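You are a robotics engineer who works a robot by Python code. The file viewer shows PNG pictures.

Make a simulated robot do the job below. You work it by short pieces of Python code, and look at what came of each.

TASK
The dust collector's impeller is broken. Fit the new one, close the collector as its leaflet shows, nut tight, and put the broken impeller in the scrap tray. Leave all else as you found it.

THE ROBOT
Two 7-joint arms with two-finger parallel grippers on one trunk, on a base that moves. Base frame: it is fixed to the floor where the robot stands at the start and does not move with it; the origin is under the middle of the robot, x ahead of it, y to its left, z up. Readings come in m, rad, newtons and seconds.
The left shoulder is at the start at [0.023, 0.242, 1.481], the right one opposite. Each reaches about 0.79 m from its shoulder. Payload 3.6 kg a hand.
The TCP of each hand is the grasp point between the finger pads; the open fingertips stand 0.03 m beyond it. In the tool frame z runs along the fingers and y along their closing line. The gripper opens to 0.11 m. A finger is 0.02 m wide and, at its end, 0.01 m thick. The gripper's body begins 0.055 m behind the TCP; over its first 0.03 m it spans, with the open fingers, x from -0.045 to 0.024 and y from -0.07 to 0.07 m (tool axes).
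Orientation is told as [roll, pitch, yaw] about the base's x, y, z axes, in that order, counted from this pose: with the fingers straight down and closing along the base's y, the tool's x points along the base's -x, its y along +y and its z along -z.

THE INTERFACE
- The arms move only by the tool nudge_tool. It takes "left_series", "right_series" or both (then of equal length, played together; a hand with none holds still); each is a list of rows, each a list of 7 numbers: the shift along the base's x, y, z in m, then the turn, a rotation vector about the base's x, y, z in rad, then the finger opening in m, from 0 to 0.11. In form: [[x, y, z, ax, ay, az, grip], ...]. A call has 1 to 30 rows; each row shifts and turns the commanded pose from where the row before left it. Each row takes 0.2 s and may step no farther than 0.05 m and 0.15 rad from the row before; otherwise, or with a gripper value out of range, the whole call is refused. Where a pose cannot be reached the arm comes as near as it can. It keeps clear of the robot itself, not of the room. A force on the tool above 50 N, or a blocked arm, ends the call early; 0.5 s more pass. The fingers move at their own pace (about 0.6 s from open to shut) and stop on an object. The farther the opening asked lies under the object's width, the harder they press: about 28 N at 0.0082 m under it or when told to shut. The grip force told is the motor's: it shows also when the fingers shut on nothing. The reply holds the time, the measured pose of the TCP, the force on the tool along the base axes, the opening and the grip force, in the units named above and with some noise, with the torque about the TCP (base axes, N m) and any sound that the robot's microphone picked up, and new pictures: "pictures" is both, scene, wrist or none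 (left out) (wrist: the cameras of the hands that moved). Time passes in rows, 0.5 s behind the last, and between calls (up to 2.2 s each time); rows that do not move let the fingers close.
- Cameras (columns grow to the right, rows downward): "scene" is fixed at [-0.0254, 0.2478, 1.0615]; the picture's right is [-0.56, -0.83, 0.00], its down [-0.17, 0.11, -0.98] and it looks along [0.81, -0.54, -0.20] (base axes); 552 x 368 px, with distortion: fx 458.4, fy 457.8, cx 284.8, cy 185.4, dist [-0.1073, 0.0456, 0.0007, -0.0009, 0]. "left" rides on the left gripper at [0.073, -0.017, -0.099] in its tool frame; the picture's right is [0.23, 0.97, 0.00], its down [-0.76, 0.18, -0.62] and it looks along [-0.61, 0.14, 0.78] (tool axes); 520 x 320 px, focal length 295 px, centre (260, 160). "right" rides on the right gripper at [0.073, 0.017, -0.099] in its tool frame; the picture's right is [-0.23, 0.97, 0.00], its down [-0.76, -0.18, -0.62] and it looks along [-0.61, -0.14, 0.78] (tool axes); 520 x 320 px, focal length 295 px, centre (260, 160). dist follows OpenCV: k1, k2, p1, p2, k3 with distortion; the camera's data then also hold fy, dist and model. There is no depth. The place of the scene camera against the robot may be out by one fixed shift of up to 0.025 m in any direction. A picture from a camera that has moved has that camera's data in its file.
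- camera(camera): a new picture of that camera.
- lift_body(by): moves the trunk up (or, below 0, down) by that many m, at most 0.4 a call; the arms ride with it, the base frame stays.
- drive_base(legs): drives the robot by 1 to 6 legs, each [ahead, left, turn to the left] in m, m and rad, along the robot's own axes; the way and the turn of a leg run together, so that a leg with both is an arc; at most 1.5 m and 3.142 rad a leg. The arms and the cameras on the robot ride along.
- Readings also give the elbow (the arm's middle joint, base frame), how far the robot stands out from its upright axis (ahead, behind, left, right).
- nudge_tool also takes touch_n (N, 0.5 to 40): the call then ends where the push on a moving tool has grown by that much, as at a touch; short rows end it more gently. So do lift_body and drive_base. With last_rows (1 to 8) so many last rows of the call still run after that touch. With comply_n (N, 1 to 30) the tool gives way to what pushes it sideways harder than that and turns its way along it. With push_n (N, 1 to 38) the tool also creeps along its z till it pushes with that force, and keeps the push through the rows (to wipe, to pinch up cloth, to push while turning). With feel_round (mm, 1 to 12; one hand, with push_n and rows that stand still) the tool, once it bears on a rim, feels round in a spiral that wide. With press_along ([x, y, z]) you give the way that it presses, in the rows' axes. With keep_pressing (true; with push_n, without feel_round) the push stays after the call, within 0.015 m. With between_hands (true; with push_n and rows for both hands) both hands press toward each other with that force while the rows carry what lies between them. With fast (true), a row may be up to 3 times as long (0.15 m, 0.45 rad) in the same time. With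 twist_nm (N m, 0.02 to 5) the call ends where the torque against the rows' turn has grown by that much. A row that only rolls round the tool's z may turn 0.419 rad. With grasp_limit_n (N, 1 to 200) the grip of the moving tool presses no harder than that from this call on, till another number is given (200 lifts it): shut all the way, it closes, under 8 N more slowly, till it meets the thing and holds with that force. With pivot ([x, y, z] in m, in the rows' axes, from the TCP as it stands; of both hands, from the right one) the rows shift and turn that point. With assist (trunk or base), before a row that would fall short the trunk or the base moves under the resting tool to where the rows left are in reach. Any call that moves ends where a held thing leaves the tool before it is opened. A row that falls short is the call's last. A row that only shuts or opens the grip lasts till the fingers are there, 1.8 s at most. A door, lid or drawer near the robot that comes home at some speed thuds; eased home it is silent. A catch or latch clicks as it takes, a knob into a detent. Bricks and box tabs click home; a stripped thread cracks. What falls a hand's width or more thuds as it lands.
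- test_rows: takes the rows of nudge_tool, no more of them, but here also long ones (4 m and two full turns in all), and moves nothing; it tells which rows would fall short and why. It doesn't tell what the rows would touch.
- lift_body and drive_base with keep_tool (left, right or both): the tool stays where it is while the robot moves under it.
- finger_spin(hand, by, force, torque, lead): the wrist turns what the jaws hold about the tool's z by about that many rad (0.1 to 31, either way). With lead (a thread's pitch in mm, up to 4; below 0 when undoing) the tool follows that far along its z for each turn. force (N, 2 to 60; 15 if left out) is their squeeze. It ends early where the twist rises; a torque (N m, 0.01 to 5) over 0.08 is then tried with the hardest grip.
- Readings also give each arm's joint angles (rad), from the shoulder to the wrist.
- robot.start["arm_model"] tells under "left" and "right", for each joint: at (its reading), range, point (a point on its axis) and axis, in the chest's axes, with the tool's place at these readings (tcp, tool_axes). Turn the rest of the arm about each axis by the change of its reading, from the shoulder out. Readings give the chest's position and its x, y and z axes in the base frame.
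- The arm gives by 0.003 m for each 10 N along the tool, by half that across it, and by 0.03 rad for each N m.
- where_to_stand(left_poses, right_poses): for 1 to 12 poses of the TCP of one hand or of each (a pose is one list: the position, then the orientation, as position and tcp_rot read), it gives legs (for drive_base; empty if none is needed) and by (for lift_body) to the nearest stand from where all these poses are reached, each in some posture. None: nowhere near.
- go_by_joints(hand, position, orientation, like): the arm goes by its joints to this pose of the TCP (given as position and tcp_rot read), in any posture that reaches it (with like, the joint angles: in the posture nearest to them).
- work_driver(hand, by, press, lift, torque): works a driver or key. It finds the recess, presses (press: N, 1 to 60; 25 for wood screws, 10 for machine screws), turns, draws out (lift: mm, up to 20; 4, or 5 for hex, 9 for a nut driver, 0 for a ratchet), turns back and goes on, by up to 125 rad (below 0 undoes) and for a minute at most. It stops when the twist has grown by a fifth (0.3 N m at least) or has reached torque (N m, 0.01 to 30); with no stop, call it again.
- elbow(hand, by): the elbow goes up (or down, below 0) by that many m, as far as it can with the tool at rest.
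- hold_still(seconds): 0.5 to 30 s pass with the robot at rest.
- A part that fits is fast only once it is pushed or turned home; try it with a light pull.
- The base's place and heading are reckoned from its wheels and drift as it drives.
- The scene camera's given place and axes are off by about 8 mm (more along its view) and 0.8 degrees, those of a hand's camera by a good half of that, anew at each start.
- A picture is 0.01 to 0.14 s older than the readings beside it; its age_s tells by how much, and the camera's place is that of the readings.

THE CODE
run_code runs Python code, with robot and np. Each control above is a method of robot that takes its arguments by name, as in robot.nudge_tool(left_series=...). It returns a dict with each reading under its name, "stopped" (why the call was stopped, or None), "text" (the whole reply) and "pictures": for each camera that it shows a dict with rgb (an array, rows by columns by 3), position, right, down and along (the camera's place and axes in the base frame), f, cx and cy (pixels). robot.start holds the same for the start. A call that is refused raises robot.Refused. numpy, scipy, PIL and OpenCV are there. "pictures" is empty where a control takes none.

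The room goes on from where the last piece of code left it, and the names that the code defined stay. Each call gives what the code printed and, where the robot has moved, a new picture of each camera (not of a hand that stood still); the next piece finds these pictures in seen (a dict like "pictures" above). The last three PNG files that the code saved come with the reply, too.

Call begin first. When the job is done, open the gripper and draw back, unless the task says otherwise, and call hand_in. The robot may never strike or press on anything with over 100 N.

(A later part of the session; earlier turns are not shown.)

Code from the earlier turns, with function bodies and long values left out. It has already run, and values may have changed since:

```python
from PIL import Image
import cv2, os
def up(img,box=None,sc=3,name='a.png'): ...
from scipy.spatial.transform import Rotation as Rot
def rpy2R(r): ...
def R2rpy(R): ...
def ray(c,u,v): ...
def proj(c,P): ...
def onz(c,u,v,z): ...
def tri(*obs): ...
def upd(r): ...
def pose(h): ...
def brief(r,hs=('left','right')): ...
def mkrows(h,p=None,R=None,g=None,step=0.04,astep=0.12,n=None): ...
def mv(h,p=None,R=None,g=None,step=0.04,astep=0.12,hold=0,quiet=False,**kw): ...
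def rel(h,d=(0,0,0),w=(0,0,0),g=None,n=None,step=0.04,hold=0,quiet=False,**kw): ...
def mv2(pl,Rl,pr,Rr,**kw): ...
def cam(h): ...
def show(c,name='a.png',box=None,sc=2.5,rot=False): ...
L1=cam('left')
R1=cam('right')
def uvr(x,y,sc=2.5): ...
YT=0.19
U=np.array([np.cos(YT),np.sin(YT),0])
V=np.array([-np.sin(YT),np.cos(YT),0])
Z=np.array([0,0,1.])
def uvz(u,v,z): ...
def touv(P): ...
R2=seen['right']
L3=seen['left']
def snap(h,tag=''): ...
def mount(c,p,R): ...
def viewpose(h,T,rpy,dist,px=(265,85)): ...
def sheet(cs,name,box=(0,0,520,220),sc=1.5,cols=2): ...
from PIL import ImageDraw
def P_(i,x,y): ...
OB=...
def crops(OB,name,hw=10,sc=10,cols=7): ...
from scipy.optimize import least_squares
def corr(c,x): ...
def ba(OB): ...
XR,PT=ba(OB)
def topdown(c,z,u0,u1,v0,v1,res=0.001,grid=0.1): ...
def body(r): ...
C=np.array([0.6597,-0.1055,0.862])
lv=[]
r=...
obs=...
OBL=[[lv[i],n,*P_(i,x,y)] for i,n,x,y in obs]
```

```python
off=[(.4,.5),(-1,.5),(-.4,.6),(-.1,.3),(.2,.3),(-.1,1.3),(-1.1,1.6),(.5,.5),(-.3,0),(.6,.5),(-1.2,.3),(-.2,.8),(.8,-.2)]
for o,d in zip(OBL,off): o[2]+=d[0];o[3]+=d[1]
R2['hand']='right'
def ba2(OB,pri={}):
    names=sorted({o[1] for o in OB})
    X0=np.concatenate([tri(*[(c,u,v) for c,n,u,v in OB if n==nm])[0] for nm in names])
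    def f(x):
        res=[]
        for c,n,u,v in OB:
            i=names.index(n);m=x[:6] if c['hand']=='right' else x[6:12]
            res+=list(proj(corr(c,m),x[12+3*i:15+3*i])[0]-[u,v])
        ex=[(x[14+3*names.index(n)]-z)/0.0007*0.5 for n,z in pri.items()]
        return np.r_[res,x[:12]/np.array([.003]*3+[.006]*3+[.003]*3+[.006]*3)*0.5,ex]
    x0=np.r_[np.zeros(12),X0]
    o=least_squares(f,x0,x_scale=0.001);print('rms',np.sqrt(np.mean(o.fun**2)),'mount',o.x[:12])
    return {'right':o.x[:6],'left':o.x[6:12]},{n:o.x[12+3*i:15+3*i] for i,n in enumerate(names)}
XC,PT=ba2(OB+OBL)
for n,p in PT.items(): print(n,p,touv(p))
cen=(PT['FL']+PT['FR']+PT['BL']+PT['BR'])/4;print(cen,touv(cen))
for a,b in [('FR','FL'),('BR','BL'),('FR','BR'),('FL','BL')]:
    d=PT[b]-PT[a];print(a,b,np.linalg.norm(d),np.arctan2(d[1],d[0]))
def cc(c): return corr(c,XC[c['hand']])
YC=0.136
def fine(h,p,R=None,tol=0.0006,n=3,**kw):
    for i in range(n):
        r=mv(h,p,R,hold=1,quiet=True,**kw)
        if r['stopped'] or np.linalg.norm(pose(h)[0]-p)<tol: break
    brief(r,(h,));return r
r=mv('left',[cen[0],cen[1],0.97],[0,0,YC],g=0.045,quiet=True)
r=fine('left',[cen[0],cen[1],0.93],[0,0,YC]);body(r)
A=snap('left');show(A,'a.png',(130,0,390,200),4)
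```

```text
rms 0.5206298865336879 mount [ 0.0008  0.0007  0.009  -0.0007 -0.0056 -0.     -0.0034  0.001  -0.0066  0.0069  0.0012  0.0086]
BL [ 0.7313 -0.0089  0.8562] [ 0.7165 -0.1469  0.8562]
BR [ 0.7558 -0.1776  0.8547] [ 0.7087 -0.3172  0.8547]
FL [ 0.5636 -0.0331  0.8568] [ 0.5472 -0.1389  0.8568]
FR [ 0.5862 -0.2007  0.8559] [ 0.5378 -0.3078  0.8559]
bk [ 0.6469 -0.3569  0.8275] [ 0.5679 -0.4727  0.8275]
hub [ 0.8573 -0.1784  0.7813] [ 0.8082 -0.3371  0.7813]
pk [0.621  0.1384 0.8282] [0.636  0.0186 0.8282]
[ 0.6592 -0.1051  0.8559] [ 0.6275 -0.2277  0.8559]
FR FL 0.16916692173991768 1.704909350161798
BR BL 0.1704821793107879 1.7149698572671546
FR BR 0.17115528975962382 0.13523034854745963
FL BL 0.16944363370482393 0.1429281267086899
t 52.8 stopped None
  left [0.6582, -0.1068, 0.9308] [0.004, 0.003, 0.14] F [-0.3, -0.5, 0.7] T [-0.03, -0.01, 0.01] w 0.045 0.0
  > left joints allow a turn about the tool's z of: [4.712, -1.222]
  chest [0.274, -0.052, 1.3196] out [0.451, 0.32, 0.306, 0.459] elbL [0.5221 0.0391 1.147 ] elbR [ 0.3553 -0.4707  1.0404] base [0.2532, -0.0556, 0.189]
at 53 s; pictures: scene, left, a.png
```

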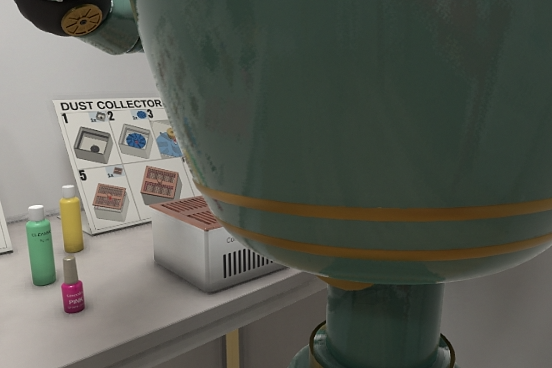

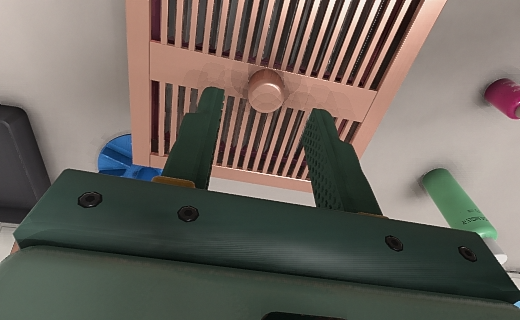

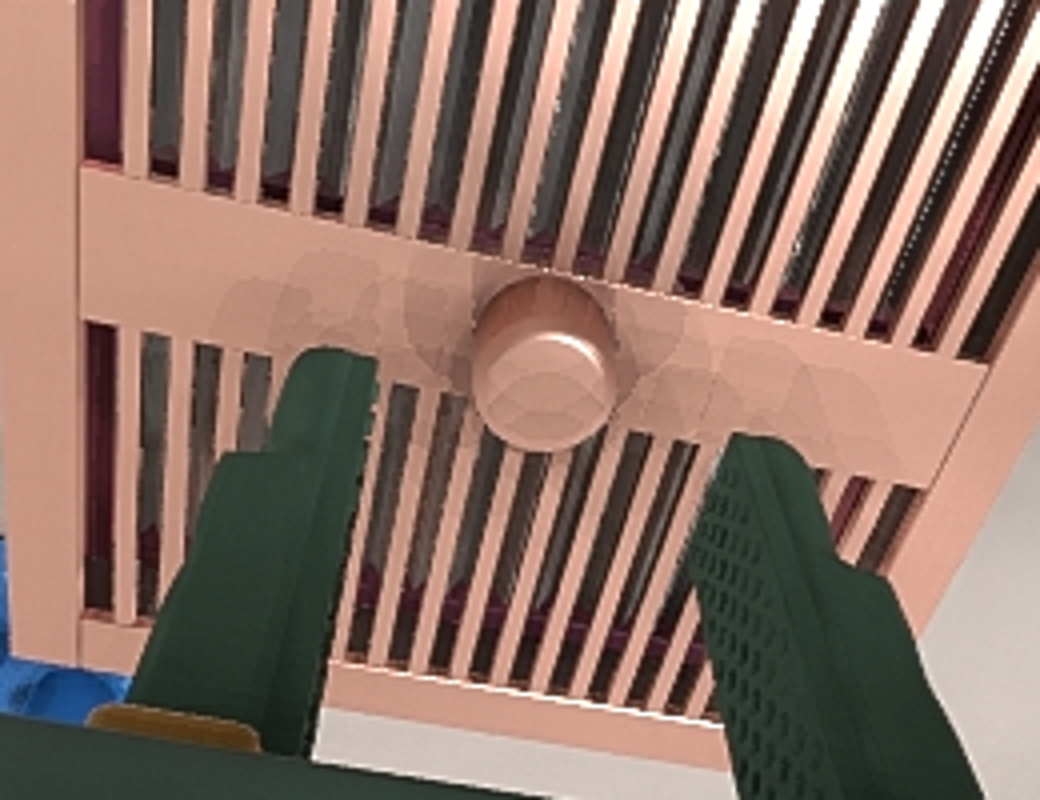

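```python
for i in range(4):
    r=upd(robot.hold_still(seconds=0.5));print(r['left_position'],r['left_tcp_rot'],r['left_force'],r['right_position'])
p=pose('left')[0]
r=rel('left',[cen[0]-p[0],cen[1]-p[1],-0.025],hold=1)
r=rel('left',[0,0,-0.03],n=15,touch_n=3)
```

```text
[0.6583, -0.1066, 0.9308] [0.004, 0.001, 0.14] [0.1, 0.7, -0.5] [0.6949, -0.3347, 0.9622]
[0.6583, -0.1065, 0.9308] [0.004, 0.001, 0.14] [-0.1, 0.6, 0.0] [0.6949, -0.3347, 0.9622]
[0.6583, -0.1065, 0.9307] [0.004, 0.001, 0.14] [-0.8, 0.6, -0.1] [0.6949, -0.3347, 0.9622]
[0.6583, -0.1065, 0.9308] [0.004, 0.001, 0.14] [-0.2, 0.3, 0.3] [0.6949, -0.3347, 0.9622]
t 55.5 stopped None
  left [0.6578, -0.1032, 0.9043] [0.006, 0.003, 0.137] F [0.7, 0.1, 0.7] T [0.02, -0.01, -0.02] w 0.045 0.1
  > left joints allow a turn about the tool's z of: [4.712, -1.222]
t 57.8 stopped stopped in row 9 (left hand): the force on the tool changed by as much as was asked; the commanded pose now lies on the row's line, as far along as the tool got
  left [0.6592, -0.1056, 0.891] [0.006, 0.003, 0.139] F [-0.9, 0.4, 0.9] T [-0.02, -0.02, 0.0] w 0.045 0.1
  > left joints allow a turn about the tool's z of: [4.712, -1.222]
  > stopped in row 9 (left hand): the force on the tool changed by as much as was asked; the commanded pose now lies on the row's line, as far along as the tool got
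at 58 s; pictures: scene, left
```

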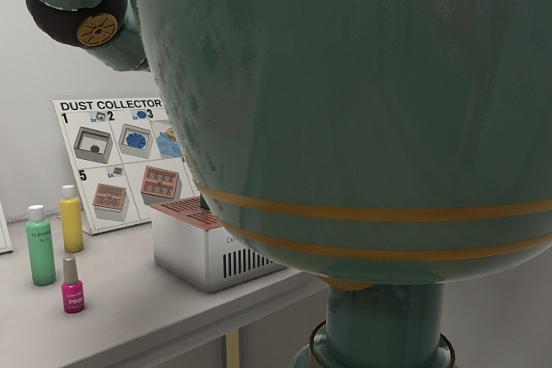

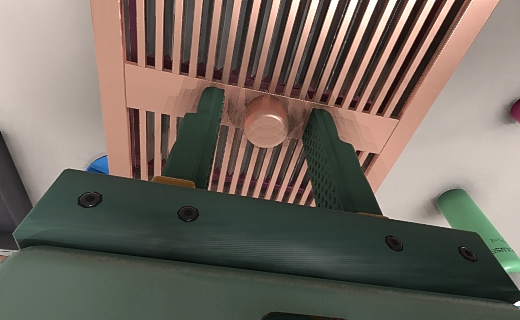

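```python
r=rel('left',[0,0,0.001],hold=1)
r=rel('left',g=0.0,hold=2,grasp_limit_n=30)
GRILLE_GRASP=pose('left');G0=snap('left','grille held seated')
r=rel('left',[0,0,0.02],n=10,hold=2,touch_n=12)
A=snap('left');sheet([G0,A],'a.png')
```

```text
t 58.5 stopped None
  left [0.659, -0.1048, 0.8921] [0.007, 0.005, 0.139] F [-0.4, 0.4, -0.8] T [-0.01, -0.04, 0.0] w 0.045 0.1
  > left joints allow a turn about the tool's z of: [4.712, -1.222]
t 59.7 stopped None
  left [0.6597, -0.1046, 0.8932] [0.003, 0.003, 0.13] F [-0.6, 0.7, 1.4] T [-0.24, -0.1, -0.01] w 0.0209 28.3
  > left joints allow a turn about the tool's z of: [4.712, -1.222]
t 62.3 stopped None
  left [0.658, -0.1068, 0.9112] [0.005, 0.003, 0.13] F [0.4, 0.1, -2.4] T [-0.03, 0.02, 0.02] w 0.0209 27.8
  > left joints allow a turn about the tool's z of: [4.712, -1.222]
at 62 s; pictures: scene, left, a.png
```

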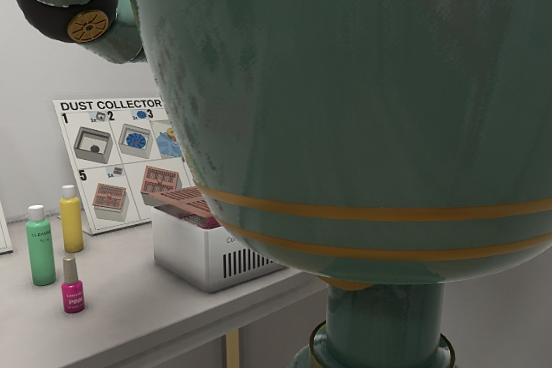

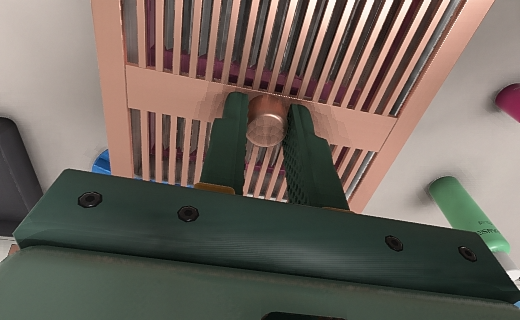

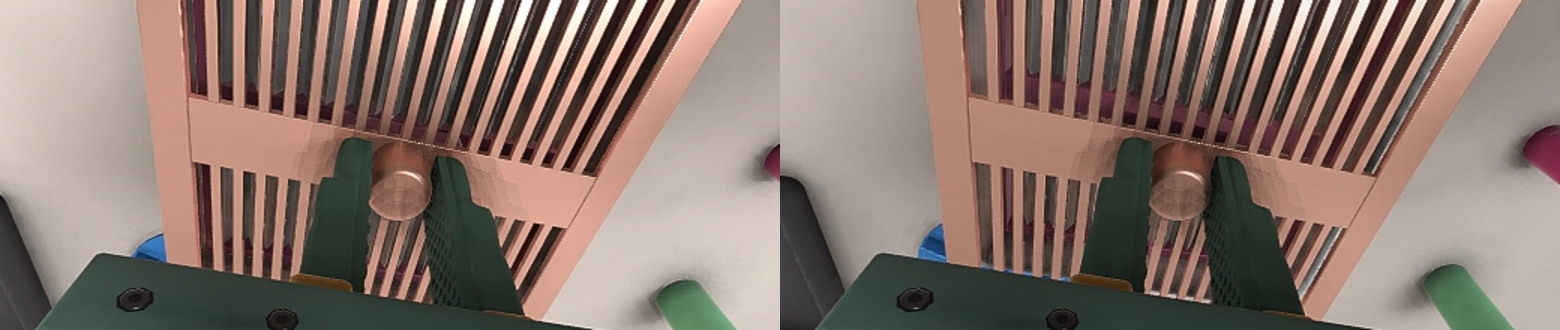

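```python
L3['hand']='left'
for n,uv in [('white',(292,27)),('blue',(254,163)),('green',(189,88)),('sheet',(339,176)),('sheet2',(479,2))]: print(n,touv(onz(cc(L3),*uv,0.75)))
r=rel('left',[0,0,0.08],hold=1)
show(cam('scene'),'b.png',(100,100,300,300),4)
GP=uvz(0.755,0.20,0.99)
print(robot.test_rows(left_series=mkrows('left',GP,[0,0,YC])+[[0,0,-0.21,0,0,0,0]])['text'])
r=mv('left',GP,[0,0,YC],step=0.025,hold=1);body(r)
A=snap('left');show(A,'a.png',(0,0,520,240),2.5,rot=True)
```

```text
white [0.6393 0.1498 0.75  ]
blue [0.8867 0.1477 0.75  ]
green [0.7605 0.017  0.75  ]
sheet [0.8838 0.3177 0.75  ]
sheet2 [0.5559 0.3842 0.75  ]
t 63.2 stopped None
  left [0.6601, -0.1055, 0.9884] [0.005, 0.005, 0.13] F [0.2, 0.3, -2.6] T [0.01, 0.01, 0.0] w 0.0209 27.8
  > left joints allow a turn about the tool's z of: [4.887, -1.047]
every row is in reach
t 67.4 stopped None
  left [0.7028, 0.3388, 0.9909] [0.002, 0.001, 0.138] F [0.3, 0.4, -1.8] T [-0.02, 0.0, 0.01] w 0.0209 28.2
  > left joints allow a turn about the tool's z of: [4.189, -1.92]
  chest [0.2741, -0.0516, 1.3198] out [0.572, 0.32, 0.504, 0.459] elbL [0.4891 0.3252 1.1853] elbR [ 0.3529 -0.4671  1.0407] base [0.2532, -0.0556, 0.189]
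at 67 s; pictures: scene, left, b.png, a.png
```

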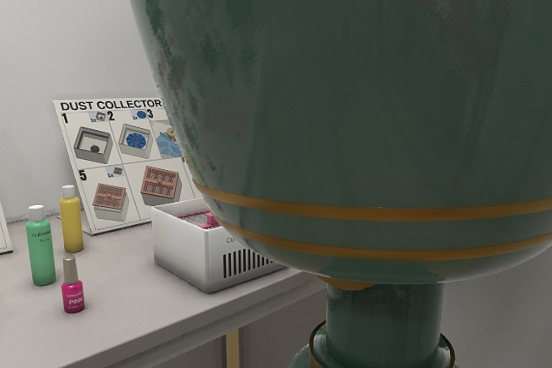

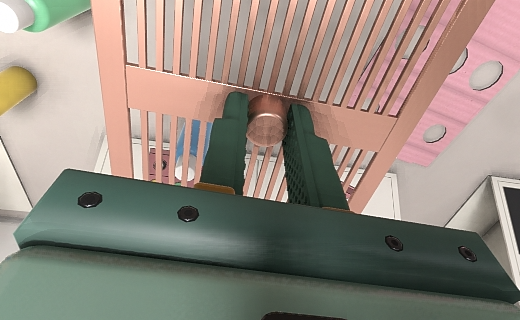

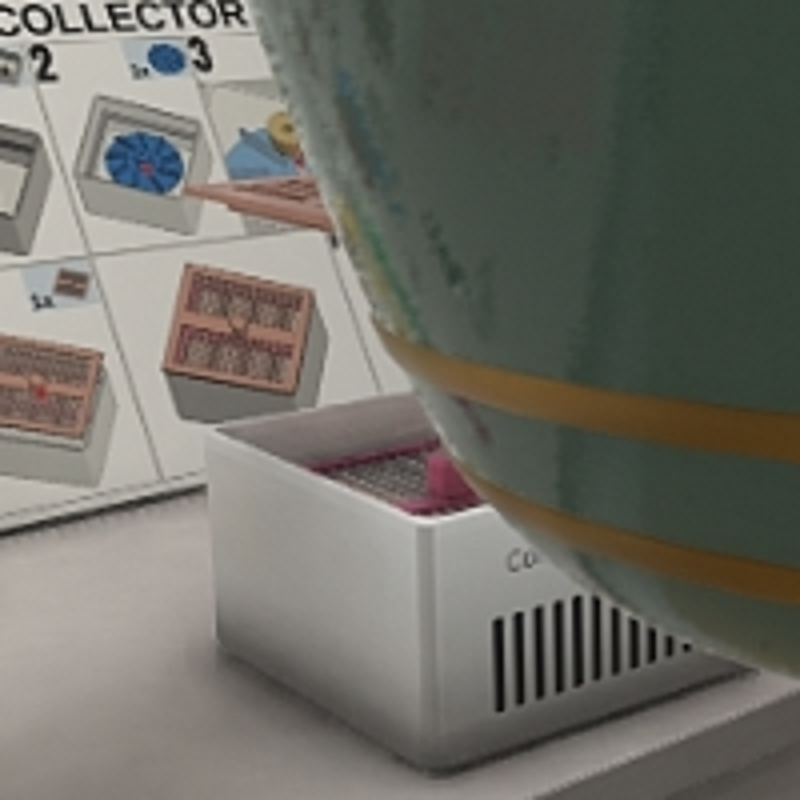

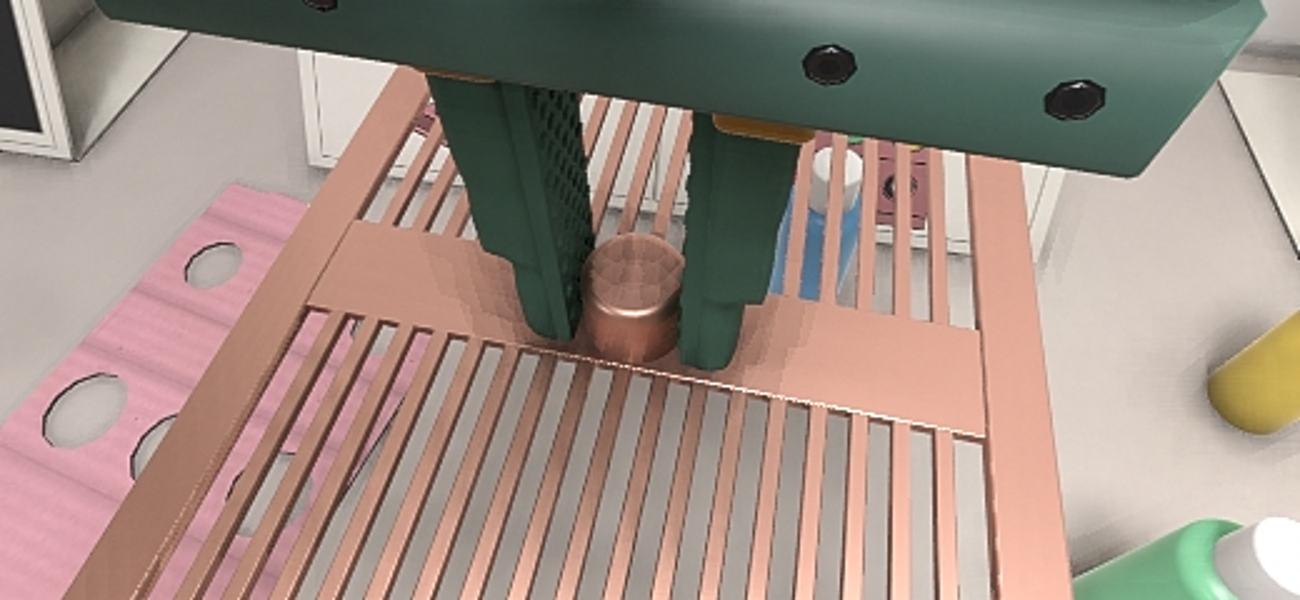

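```python
r=mv('left',uvz(0.762,0.205,0.90),[0,0,YT],step=0.025,hold=1)
A=snap('left')
r=mv('left',uvz(0.762,0.205,0.81),[0,0,YT],step=0.01,touch_n=4)
A2=snap('left')
if not r['stopped']: r=rel('left',[0,0,-0.035],n=18,touch_n=3)
body(r)
sheet([A,A2,snap('left')],'a.png')
```

```text
t 68.8 stopped None
  left [0.7091, 0.3455, 0.9012] [-0.004, -0.003, 0.194] F [0.6, 0.1, -1.5] T [0.0, 0.0, 0.01] w 0.0209 27.8
  > left joints allow a turn about the tool's z of: [3.84, -2.094]
t 73.1 stopped None
  left [0.7099, 0.3456, 0.8115] [-0.002, -0.001, 0.185] F [-0.3, -0.5, -1.8] T [-0.01, 0.05, 0.0] w 0.0209 28.4
  > left joints allow a turn about the tool's z of: [3.665, -2.443]
t 75.4 stopped stopped in row 9 (left hand): the force on the tool changed by as much as was asked; the commanded pose now lies on the row's line, as far along as the tool got
  left [0.711, 0.3447, 0.7997] [0.002, 0.001, 0.186] F [-0.1, -0.2, -1.8] T [-0.01, 0.03, 0.0] w 0.0209 27.8
  > left joints allow a turn about the tool's z of: [3.491, -2.443]
  > stopped in row 9 (left hand): the force on the tool changed by as much as was asked; the commanded pose now lies on the row's line, as far along as the tool got
  chest [0.2738, -0.0516, 1.3197] out [0.58, 0.32, 0.404, 0.459] elbL [0.5069 0.2308 1.1211] elbR [ 0.3529 -0.4671  1.0407] base [0.2532, -0.0556, 0.189]
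at 75 s; pictures: scene, left, a.png
```

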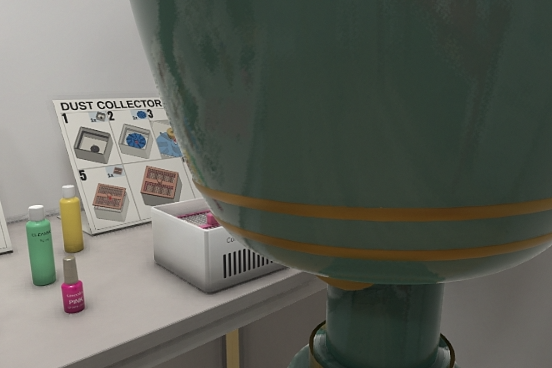

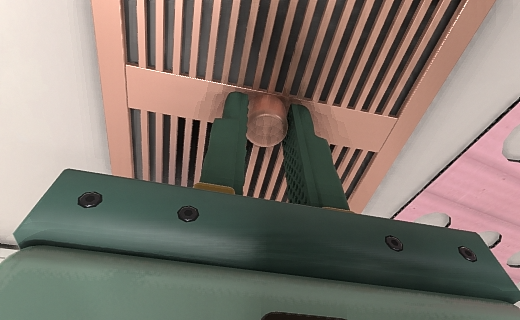

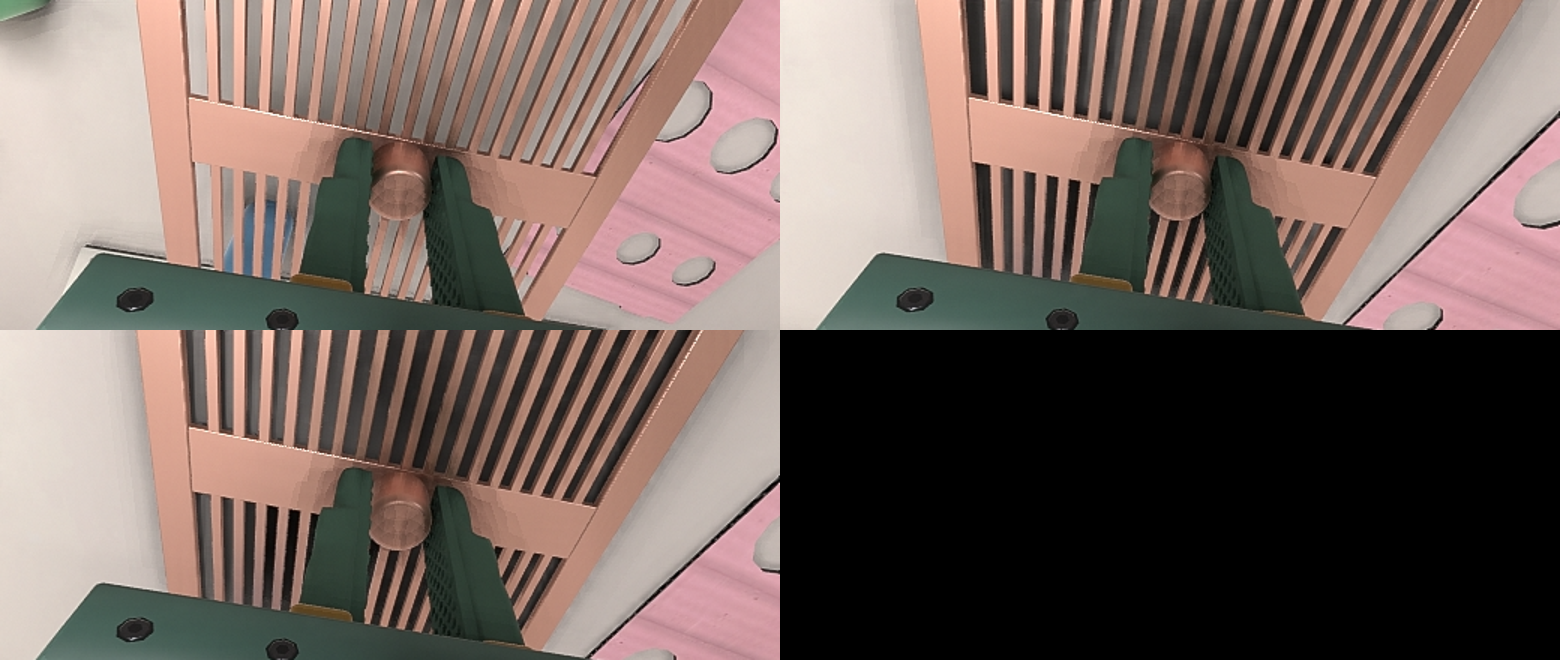

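```python
r=rel('left',[0,0,-0.0015],hold=2)
GRILLE_PUT=pose('left')
r=rel('left',g=0.045,hold=1)
r=rel('left',[0,0,0.16],step=0.03,hold=1)
GA=snap('left','grille on table')
C=np.array([0.6592,-0.1051,0.84])
rpy=[0,0,YC+1.57];p=viewpose('right',C,rpy,0.30);print(p)
r=mv('right',pose('right')[0]+[0,0,0.05],quiet=True)
r=mv('right',p,rpy,hold=1);body(r)
F1=snap('right');show(F1,'a.png',(100,0,420,220),4)
```

```text
t 76.0 stopped None
  left [0.7094, 0.3452, 0.8006] [0.002, 0.001, 0.186] F [-1.4, 0.7, 1.8] T [0.08, 0.03, 0.03] w 0.0209 27.9
  > left joints allow a turn about the tool's z of: [3.491, -2.443]
t 76.8 stopped None
  left [0.7105, 0.3451, 0.7989] [0.002, 0.001, 0.186] F [0.4, -0.7, -0.3] T [0.03, -0.01, -0.03] w 0.0448 0.0
  > left joints allow a turn about the tool's z of: [3.491, -2.443]
t 78.6 stopped None
  left [0.7113, 0.3444, 0.9593] [0.002, 0.0, 0.188] F [-0.3, 0.3, 0.2] T [0.01, 0.01, 0.01] w 0.0448 0.1
  > left joints allow a turn about the tool's z of: [4.014, -1.92]
[ 0.6598 -0.152   1.0127]
t 80.9 stopped None
  right [0.66, -0.1505, 1.0163] [-0.001, 0.001, 1.71] F [0.0, 0.8, -0.2] T [-0.02, -0.01, 0.01] w 0.1104 0.1
  > right joints allow a turn about the tool's z of: [1.745, -4.363]
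  chest [0.2738, -0.0521, 1.3198] out [0.582, 0.32, 0.488, 0.444] elbL [0.4948 0.31   1.167 ] elbR [ 0.4476 -0.4727  1.0877] base [0.2532, -0.0556, 0.189]
at 81 s; pictures: scene, right, left, a.png
```

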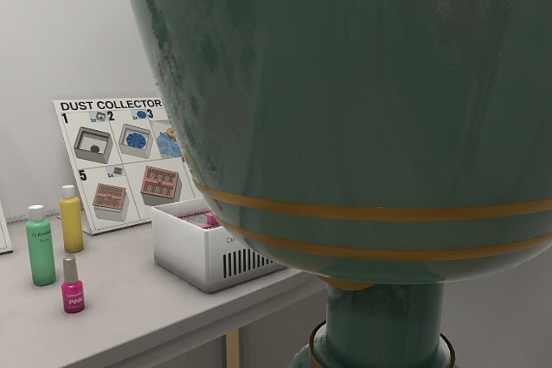

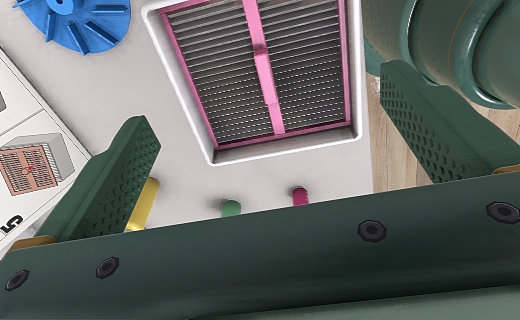

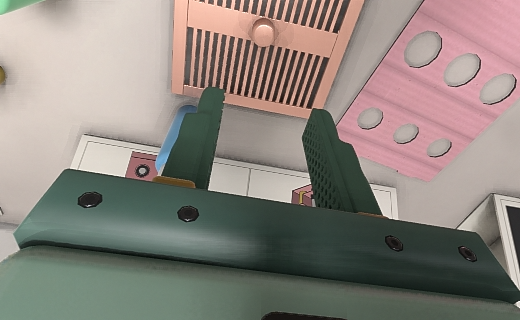

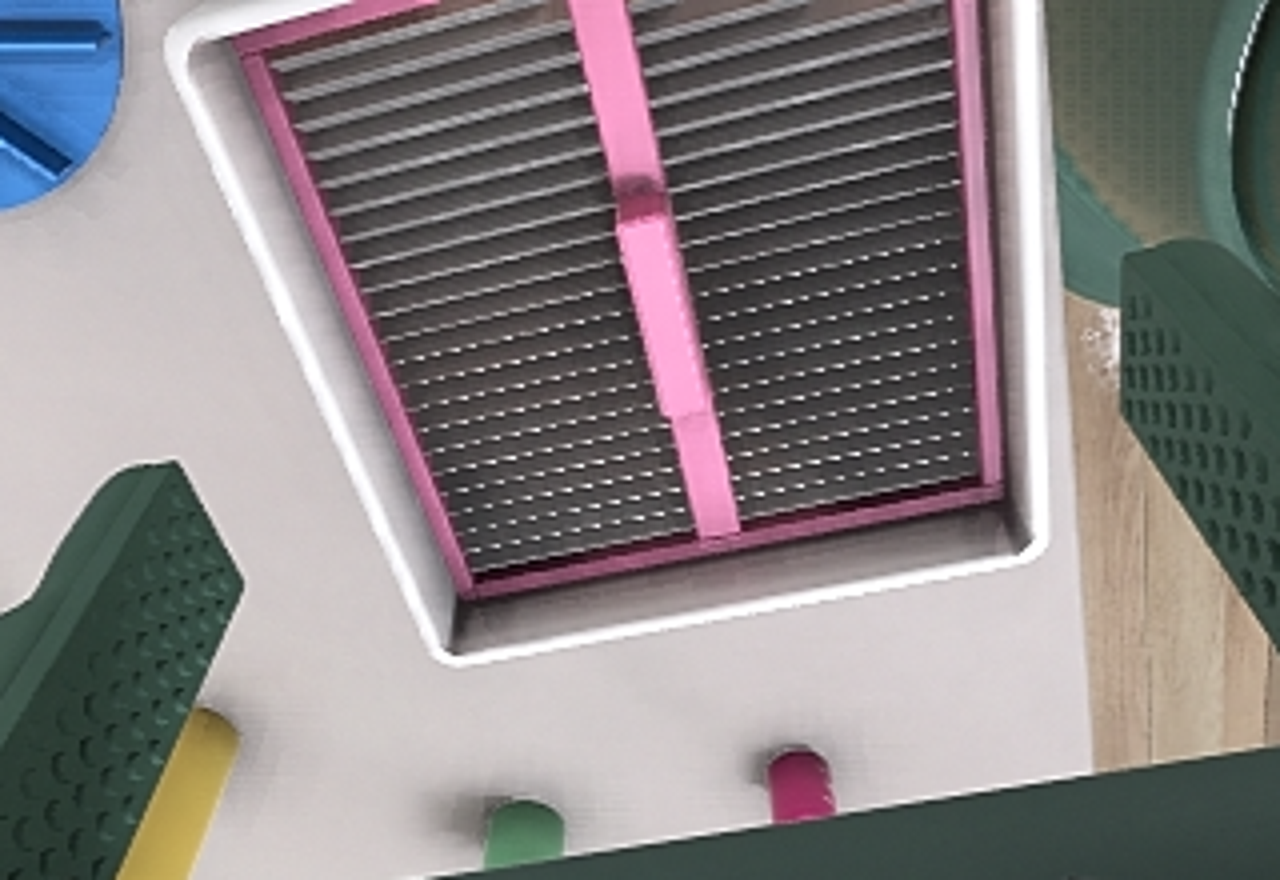

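```python
fv=[F1]
for yaw in [0.7,2.6]:
    rpy=[0,0,YC+yaw];p=viewpose('right',C,rpy,0.31)
    r=mv('right',p,rpy,hold=1);body(r);fv.append(snap('right'))
show(fv[1],'a.png',(100,0,420,220),4);show(fv[2],'b.png',(100,0,420,220),4)
```

```text
t 82.9 stopped None
  right [0.6197, -0.1407, 1.0191] [-0.004, -0.003, 0.831] F [0.1, 0.4, -0.4] T [0.0, 0.02, 0.01] w 0.1104 0.0
  > right joints allow a turn about the tool's z of: [0.698, -5.411]
  chest [0.2738, -0.0515, 1.3198] out [0.582, 0.32, 0.488, 0.452] elbL [0.4948 0.31   1.167 ] elbR [ 0.4442 -0.4819  1.0885] base [0.2532, -0.0556, 0.189]
t 86.5 stopped None
  right [0.7042, -0.1313, 1.022] [0.004, 0.001, 2.74] F [0.1, 0.1, -0.8] T [0.0, 0.02, 0.0] w 0.1104 0.0
  > right joints allow a turn about the tool's z of: [2.793, -3.316]
  chest [0.2739, -0.0515, 1.3198] out [0.582, 0.32, 0.488, 0.432] elbL [0.4948 0.31   1.167 ] elbR [ 0.4829 -0.4589  1.1136] base [0.2532, -0.0556, 0.189]
at 87 s; pictures: scene, right, a.png, b.png
```

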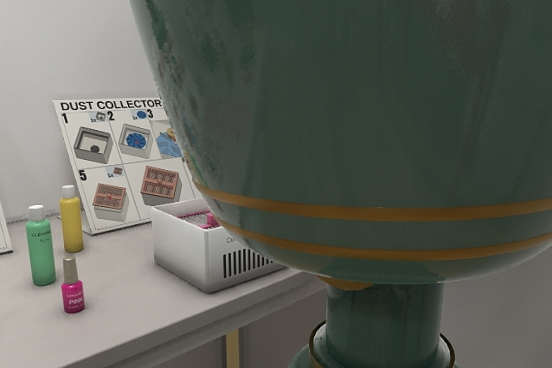

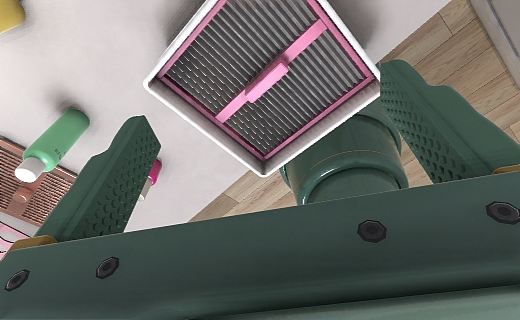

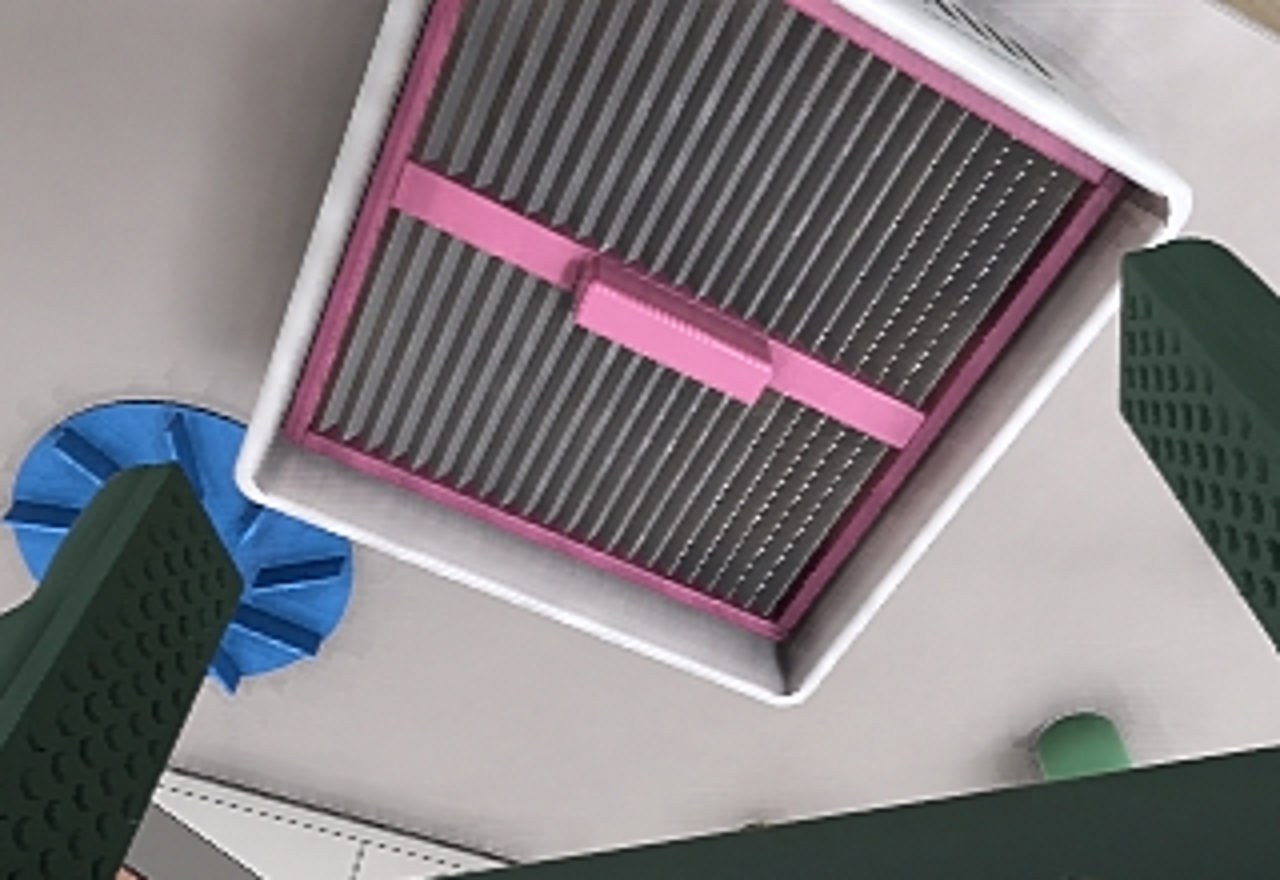

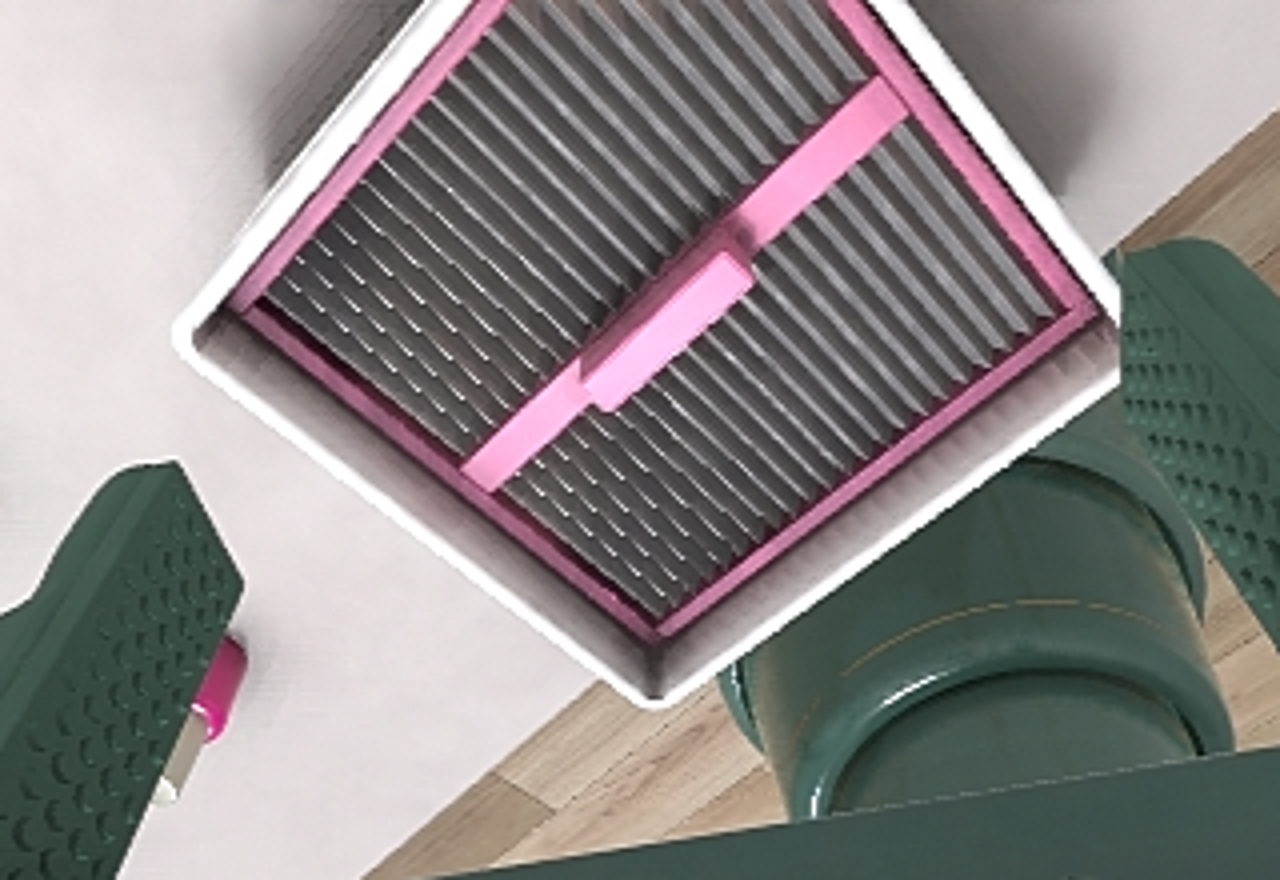

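```python
def q4(x,y): return (100+x/4,y/4)
FO={'tab_BR':[(0,617,226),(1,575,322),(2,724,250)],'tab_FR':[(0,667,214),(1,596,279),(2,755,281)],
'tab_BL':[(0,664,419),(1,753,406),(2,582,380)],'tab_FL':[(0,709,409),(1,774,368),(2,607,412)],
'f_BL':[(0,459,603),(1,778,642),(2,228,303)],'f_FL':[(0,1002,498),(1,1123,176),(2,656,645)],'f_BR':[(0,231,41),(1,281,437)],
'rim_BL':[(0,448,661),(1,790,703),(2,178,343)],'rim_FL':[(0,1039,550),(1,1188,202),(2,654,706)]}
FP={}
for n,o in FO.items():
    FP[n],e=tri(*[(cc(fv[i]),*q4(x,y)) for i,x,y in o]);print(n,FP[n],touv(FP[n]),e)
tab=sum(FP[k] for k in FP if k.startswith('tab'))/4;print(tab)
for a,b in [('f_FL','f_BL'),('f_BR','f_BL'),('tab_BR','tab_BL'),('tab_FR','tab_BR')]:
    d=FP[b]-FP[a];print(a,b,np.linalg.norm(d),np.arctan2(d[1],d[0]))
print(robot.test_rows(right_series=[[*(uvz(0.82,-0.19,0.92)-pose('right')[0]),0,0,-1.0,0.03],[0,0,-0.12,0,0,0,0.03]])['text'])
```

```text
tab_BR [ 0.6673 -0.1289  0.8488] [ 0.631  -0.2526  0.8488] [0.0005, 0.0004, 0.0008]
tab_FR [ 0.6563 -0.1302  0.8474] [ 0.6199 -0.2518  0.8474] [0.0004, 0.0004, 0.0006]
tab_BL [ 0.6609 -0.0815  0.8491] [ 0.6336 -0.2049  0.8491] [0.0003, 0.0002, 0.0004]
tab_FL [ 0.6501 -0.0823  0.8481] [ 0.6228 -0.2036  0.8481] [0.0006, 0.0009, 0.001]
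f_BL [ 0.7248 -0.0201  0.835 ] [ 0.708  -0.1567  0.835 ] [0.0003, 0.0011, 0.001]
f_FL [ 0.572  -0.0409  0.8336] [ 0.554  -0.1482  0.8336] [0.0005, 0.0006, 0.0006]
f_BR [ 0.7438 -0.1725  0.8372] [ 0.6979 -0.3099  0.8372] [0.0013, 0.0013]
rim_BL [ 0.7273 -0.0154  0.8564] [ 0.7113 -0.1524  0.8564] [0.001, 0.0013, 0.0015]
rim_FL [ 0.5669 -0.0361  0.8538] [ 0.5498 -0.1425  0.8538] [0.0011, 0.0007, 0.0006]
[ 0.6586 -0.1057  0.8483]
f_FL f_BL 0.1542299802448907 0.13504534327226747
f_BR f_BL 0.15360634675576684 1.6948711947339419
tab_BR tab_BL 0.04782105444083734 1.706037628100063
tab_FR tab_BR 0.011231509898518087 0.12070344588490683
right hand would fall short: row 2 (row 2: the arm is stretched; short by 0.107 m and 0.0 rad; the last pose is in reach with the trunk moved by -0.15 m; with assist the robot looks for a place from which the rows are in reach)
at 87 s; pictures: scene
```

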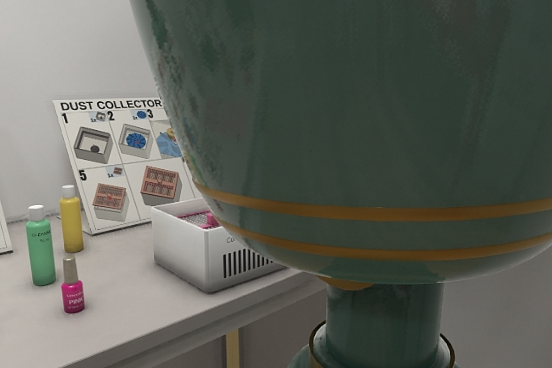

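```python
HC=np.array([0.6590,-0.1054])
r=mv('right',[*HC,0.94],[0,0,YC+np.pi/2],g=0.035,hold=1,quiet=True)
r=mv('right',[*HC,0.885],[0,0,YC+np.pi/2],step=0.015,hold=1);body(r)
A=snap('right')
p=pose('right')[0]
r=rel('right',[HC[0]-p[0],HC[1]-p[1],-0.02],n=14,touch_n=2.5)
sheet([A,snap('right')],'a.png',(100,0,420,220),2.4)
```

```text
t 89.8 stopped None
  right [0.6589, -0.1066, 0.8835] [-0.001, 0.002, 1.708] F [-0.3, 0.4, 0.5] T [-0.02, 0.01, 0.04] w 0.0352 0.0
  > right joints allow a turn about the tool's z of: [0.698, -4.538]
  chest [0.2739, -0.0514, 1.3195] out [0.582, 0.32, 0.489, 0.307] elbL [0.4948 0.31   1.167 ] elbR [ 0.3695 -0.3474  1.0215] base [0.2532, -0.0556, 0.189]
t 92.9 stopped None
  right [0.6594, -0.1027, 0.8642] [-0.001, 0.002, 1.706] F [-0.5, -0.6, 0.3] T [-0.01, 0.01, -0.02] w 0.0352 0.0
  > right joints allow a turn about the tool's z of: [0.524, -4.538]
at 93 s; pictures: scene, right, a.png
```

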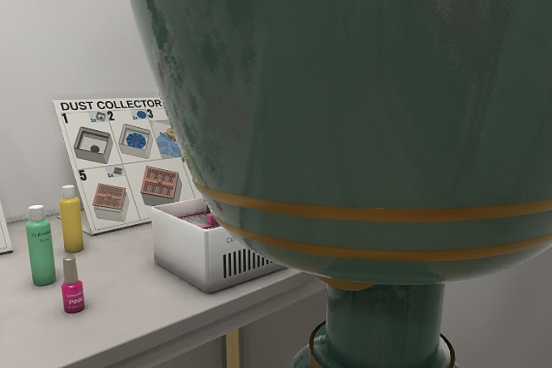

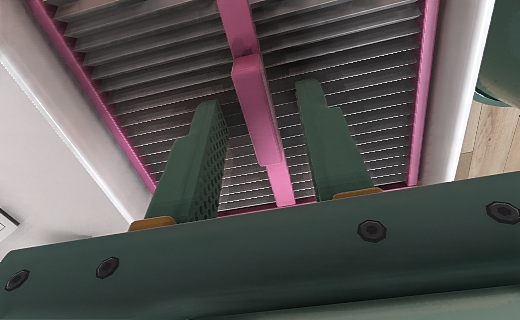

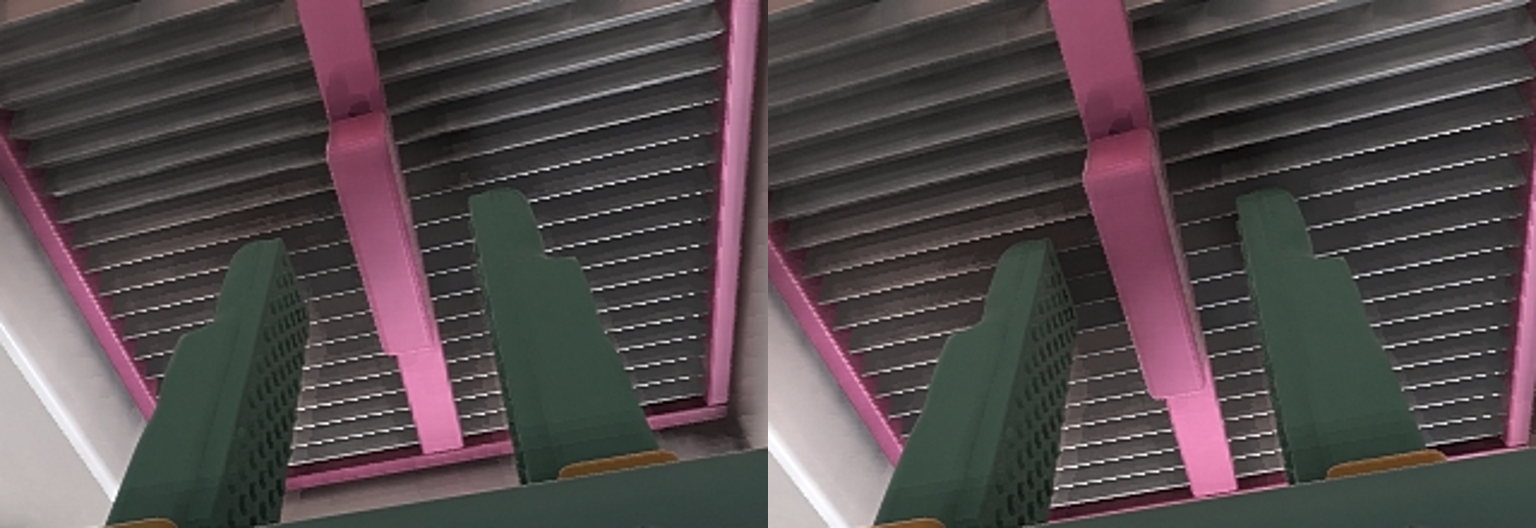

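```python
def servo(h,p,R=None,tol=0.0005,n=5,gain=0.7,ax=(1,1,1),verbose=True):
    for i in range(n):
        p0,Rc=pose(h);e=(np.array(p)-p0)*np.array(ax)
        w=np.zeros(3) if R is None else Rot.from_matrix((rpy2R(R) if np.shape(R)==(3,) else R)@Rc.T).as_rotvec()
        if np.linalg.norm(e)<tol and np.linalg.norm(w)<0.005: break
        r=rel(h,e*gain,w*gain,hold=1,quiet=True)
        if verbose: print('   servo',r[h+'_position'],r[h+'_tcp_rot'],r[h+'_force'])
        if r['stopped']: print(r['stopped']);break
servo('right',[*HC,0.8645],[0,0,YC+np.pi/2])
r=rel('right',g=0.0,hold=2,grasp_limit_n=25)
FILT_GRASP=pose('right');FG0=snap('right','filter held seated')
r=rel('right',[0,0,0.045],n=15,hold=2,touch_n=8)
A=snap('right');sheet([FG0,A],'a.png')
```

```text
servo [0.6584, -0.1063, 0.8638] [-0.003, 0.004, 1.708] [-0.2, -0.2, 0.3]
   servo [0.6584, -0.105, 0.866] [-0.003, 0.002, 1.708] [0.0, -0.2, 0.1]
   servo [0.6581, -0.1064, 0.8632] [0.005, -0.003, 1.707] [-0.6, -0.6, 2.3]
   servo [0.6617, -0.1043, 0.8653] [0.0, -0.002, 1.707] [0.2, 0.0, 0.2]
   servo [0.6576, -0.1055, 0.865] [-0.001, -0.002, 1.707] [-0.5, 0.0, 0.6]
t 97.2 stopped None
  right [0.6582, -0.1056, 0.8641] [0.0, 0.0, 1.707] F [0.2, -0.4, -0.8] T [0.05, 0.02, 0.02] w 0.0111 23.2
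  > right joints allow a turn about the tool's z of: [0.524, -4.538]
t 100.8 stopped None
  right [0.6591, -0.1043, 0.911] [0.0, 0.0, 1.707] F [-0.9, -0.2, -0.7] T [-0.05, 0.02, 0.0] w 0.0111 23.2
  > right joints allow a turn about the tool's z of: [0.873, -4.538]
at 101 s; pictures: scene, right, a.png
```

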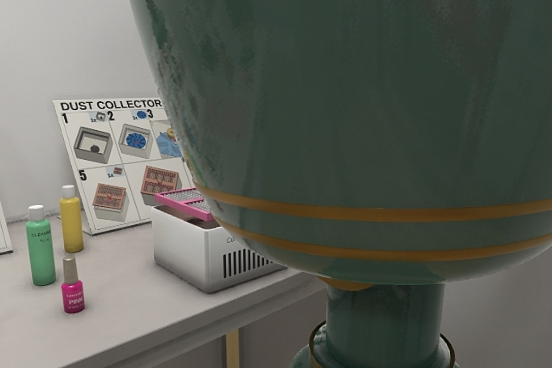

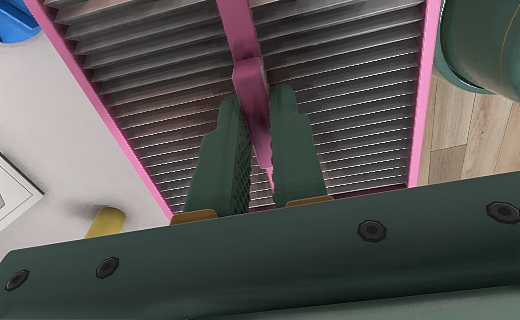

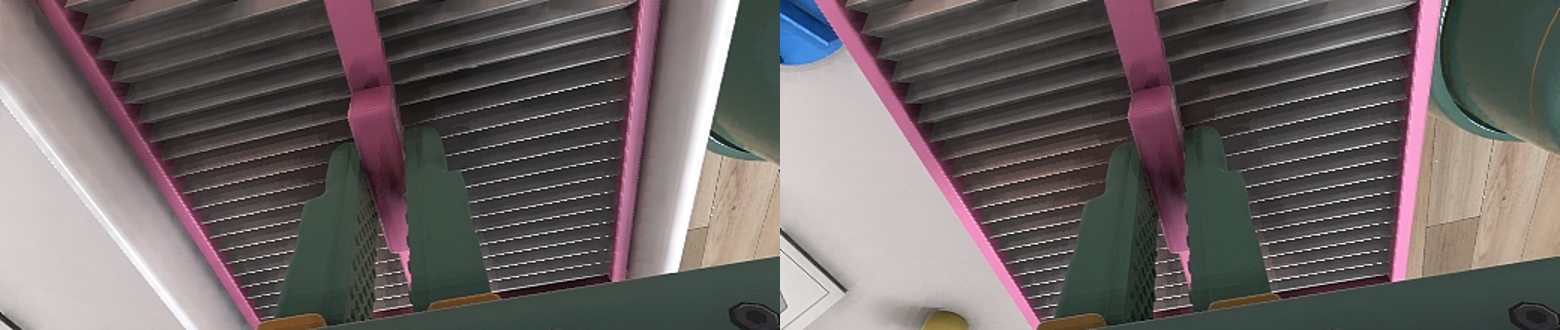

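```python
r=mv('right',uvz(0.70,-0.21,0.93),[0,0,YT+np.pi/2],step=0.02,hold=1);body(r)
r=upd(robot.lift_body(by=-0.08,keep_tool='both'));brief(r);body(r)
t=lambda: print(robot.test_rows(right_series=[[*(uvz(0.82,-0.18,0.93)-pose('right')[0]),0,0,0,0.0],[0,0,-0.135,0,0,0,0.0]])['text'])
t()
r=upd(robot.lift_body(by=-0.06,keep_tool='both'));brief(r);body(r)
t()
```

```text
t 102.2 stopped None
  right [0.7263, -0.0758, 0.9286] [-0.005, -0.001, 1.759] F [0.1, 0.0, -0.9] T [0.01, 0.0, 0.02] w 0.0111 23.0
  > right joints allow a turn about the tool's z of: [1.047, -4.363]
  chest [0.2736, -0.0518, 1.3195] out [0.582, 0.32, 0.488, 0.302] elbL [0.4948 0.31   1.167 ] elbR [ 0.4455 -0.3326  1.0518] base [0.2532, -0.0556, 0.189]
t 104.1 stopped None
  left [0.7111, 0.3455, 0.9609] [0.003, -0.002, 0.187] F [0.1, -0.4, -0.4] T [0.02, 0.01, 0.01] w 0.0448 0.2
  right [0.7265, -0.0744, 0.9286] [-0.005, -0.001, 1.759] F [0.3, 0.1, -0.9] T [-0.01, 0.0, 0.02] w 0.0111 22.3
  chest [0.291, -0.0477, 1.2391] out [0.578, 0.32, 0.519, 0.356] elbL [0.5058 0.3388 1.1244] elbR [ 0.5005 -0.3902  1.0054] base [0.2532, -0.0556, 0.189]
every row is in reach
t 105.8 stopped None
  left [0.7113, 0.3456, 0.9607] [0.003, -0.002, 0.187] F [0.4, -0.1, -0.3] T [0.0, -0.03, 0.01] w 0.0448 0.0
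  right [0.7261, -0.0745, 0.9288] [-0.005, -0.001, 1.759] F [0.1, 0.1, -1.3] T [0.04, -0.01, 0.01] w 0.0111 23.1
  chest [0.3095, -0.0447, 1.1821] out [0.575, 0.32, 0.536, 0.4] elbL [0.5244 0.3523 1.0961] elbR [ 0.554  -0.4309  1.0014] base [0.2531, -0.0556, 0.189]
every row is in reach
at 106 s; pictures: scene, right
```

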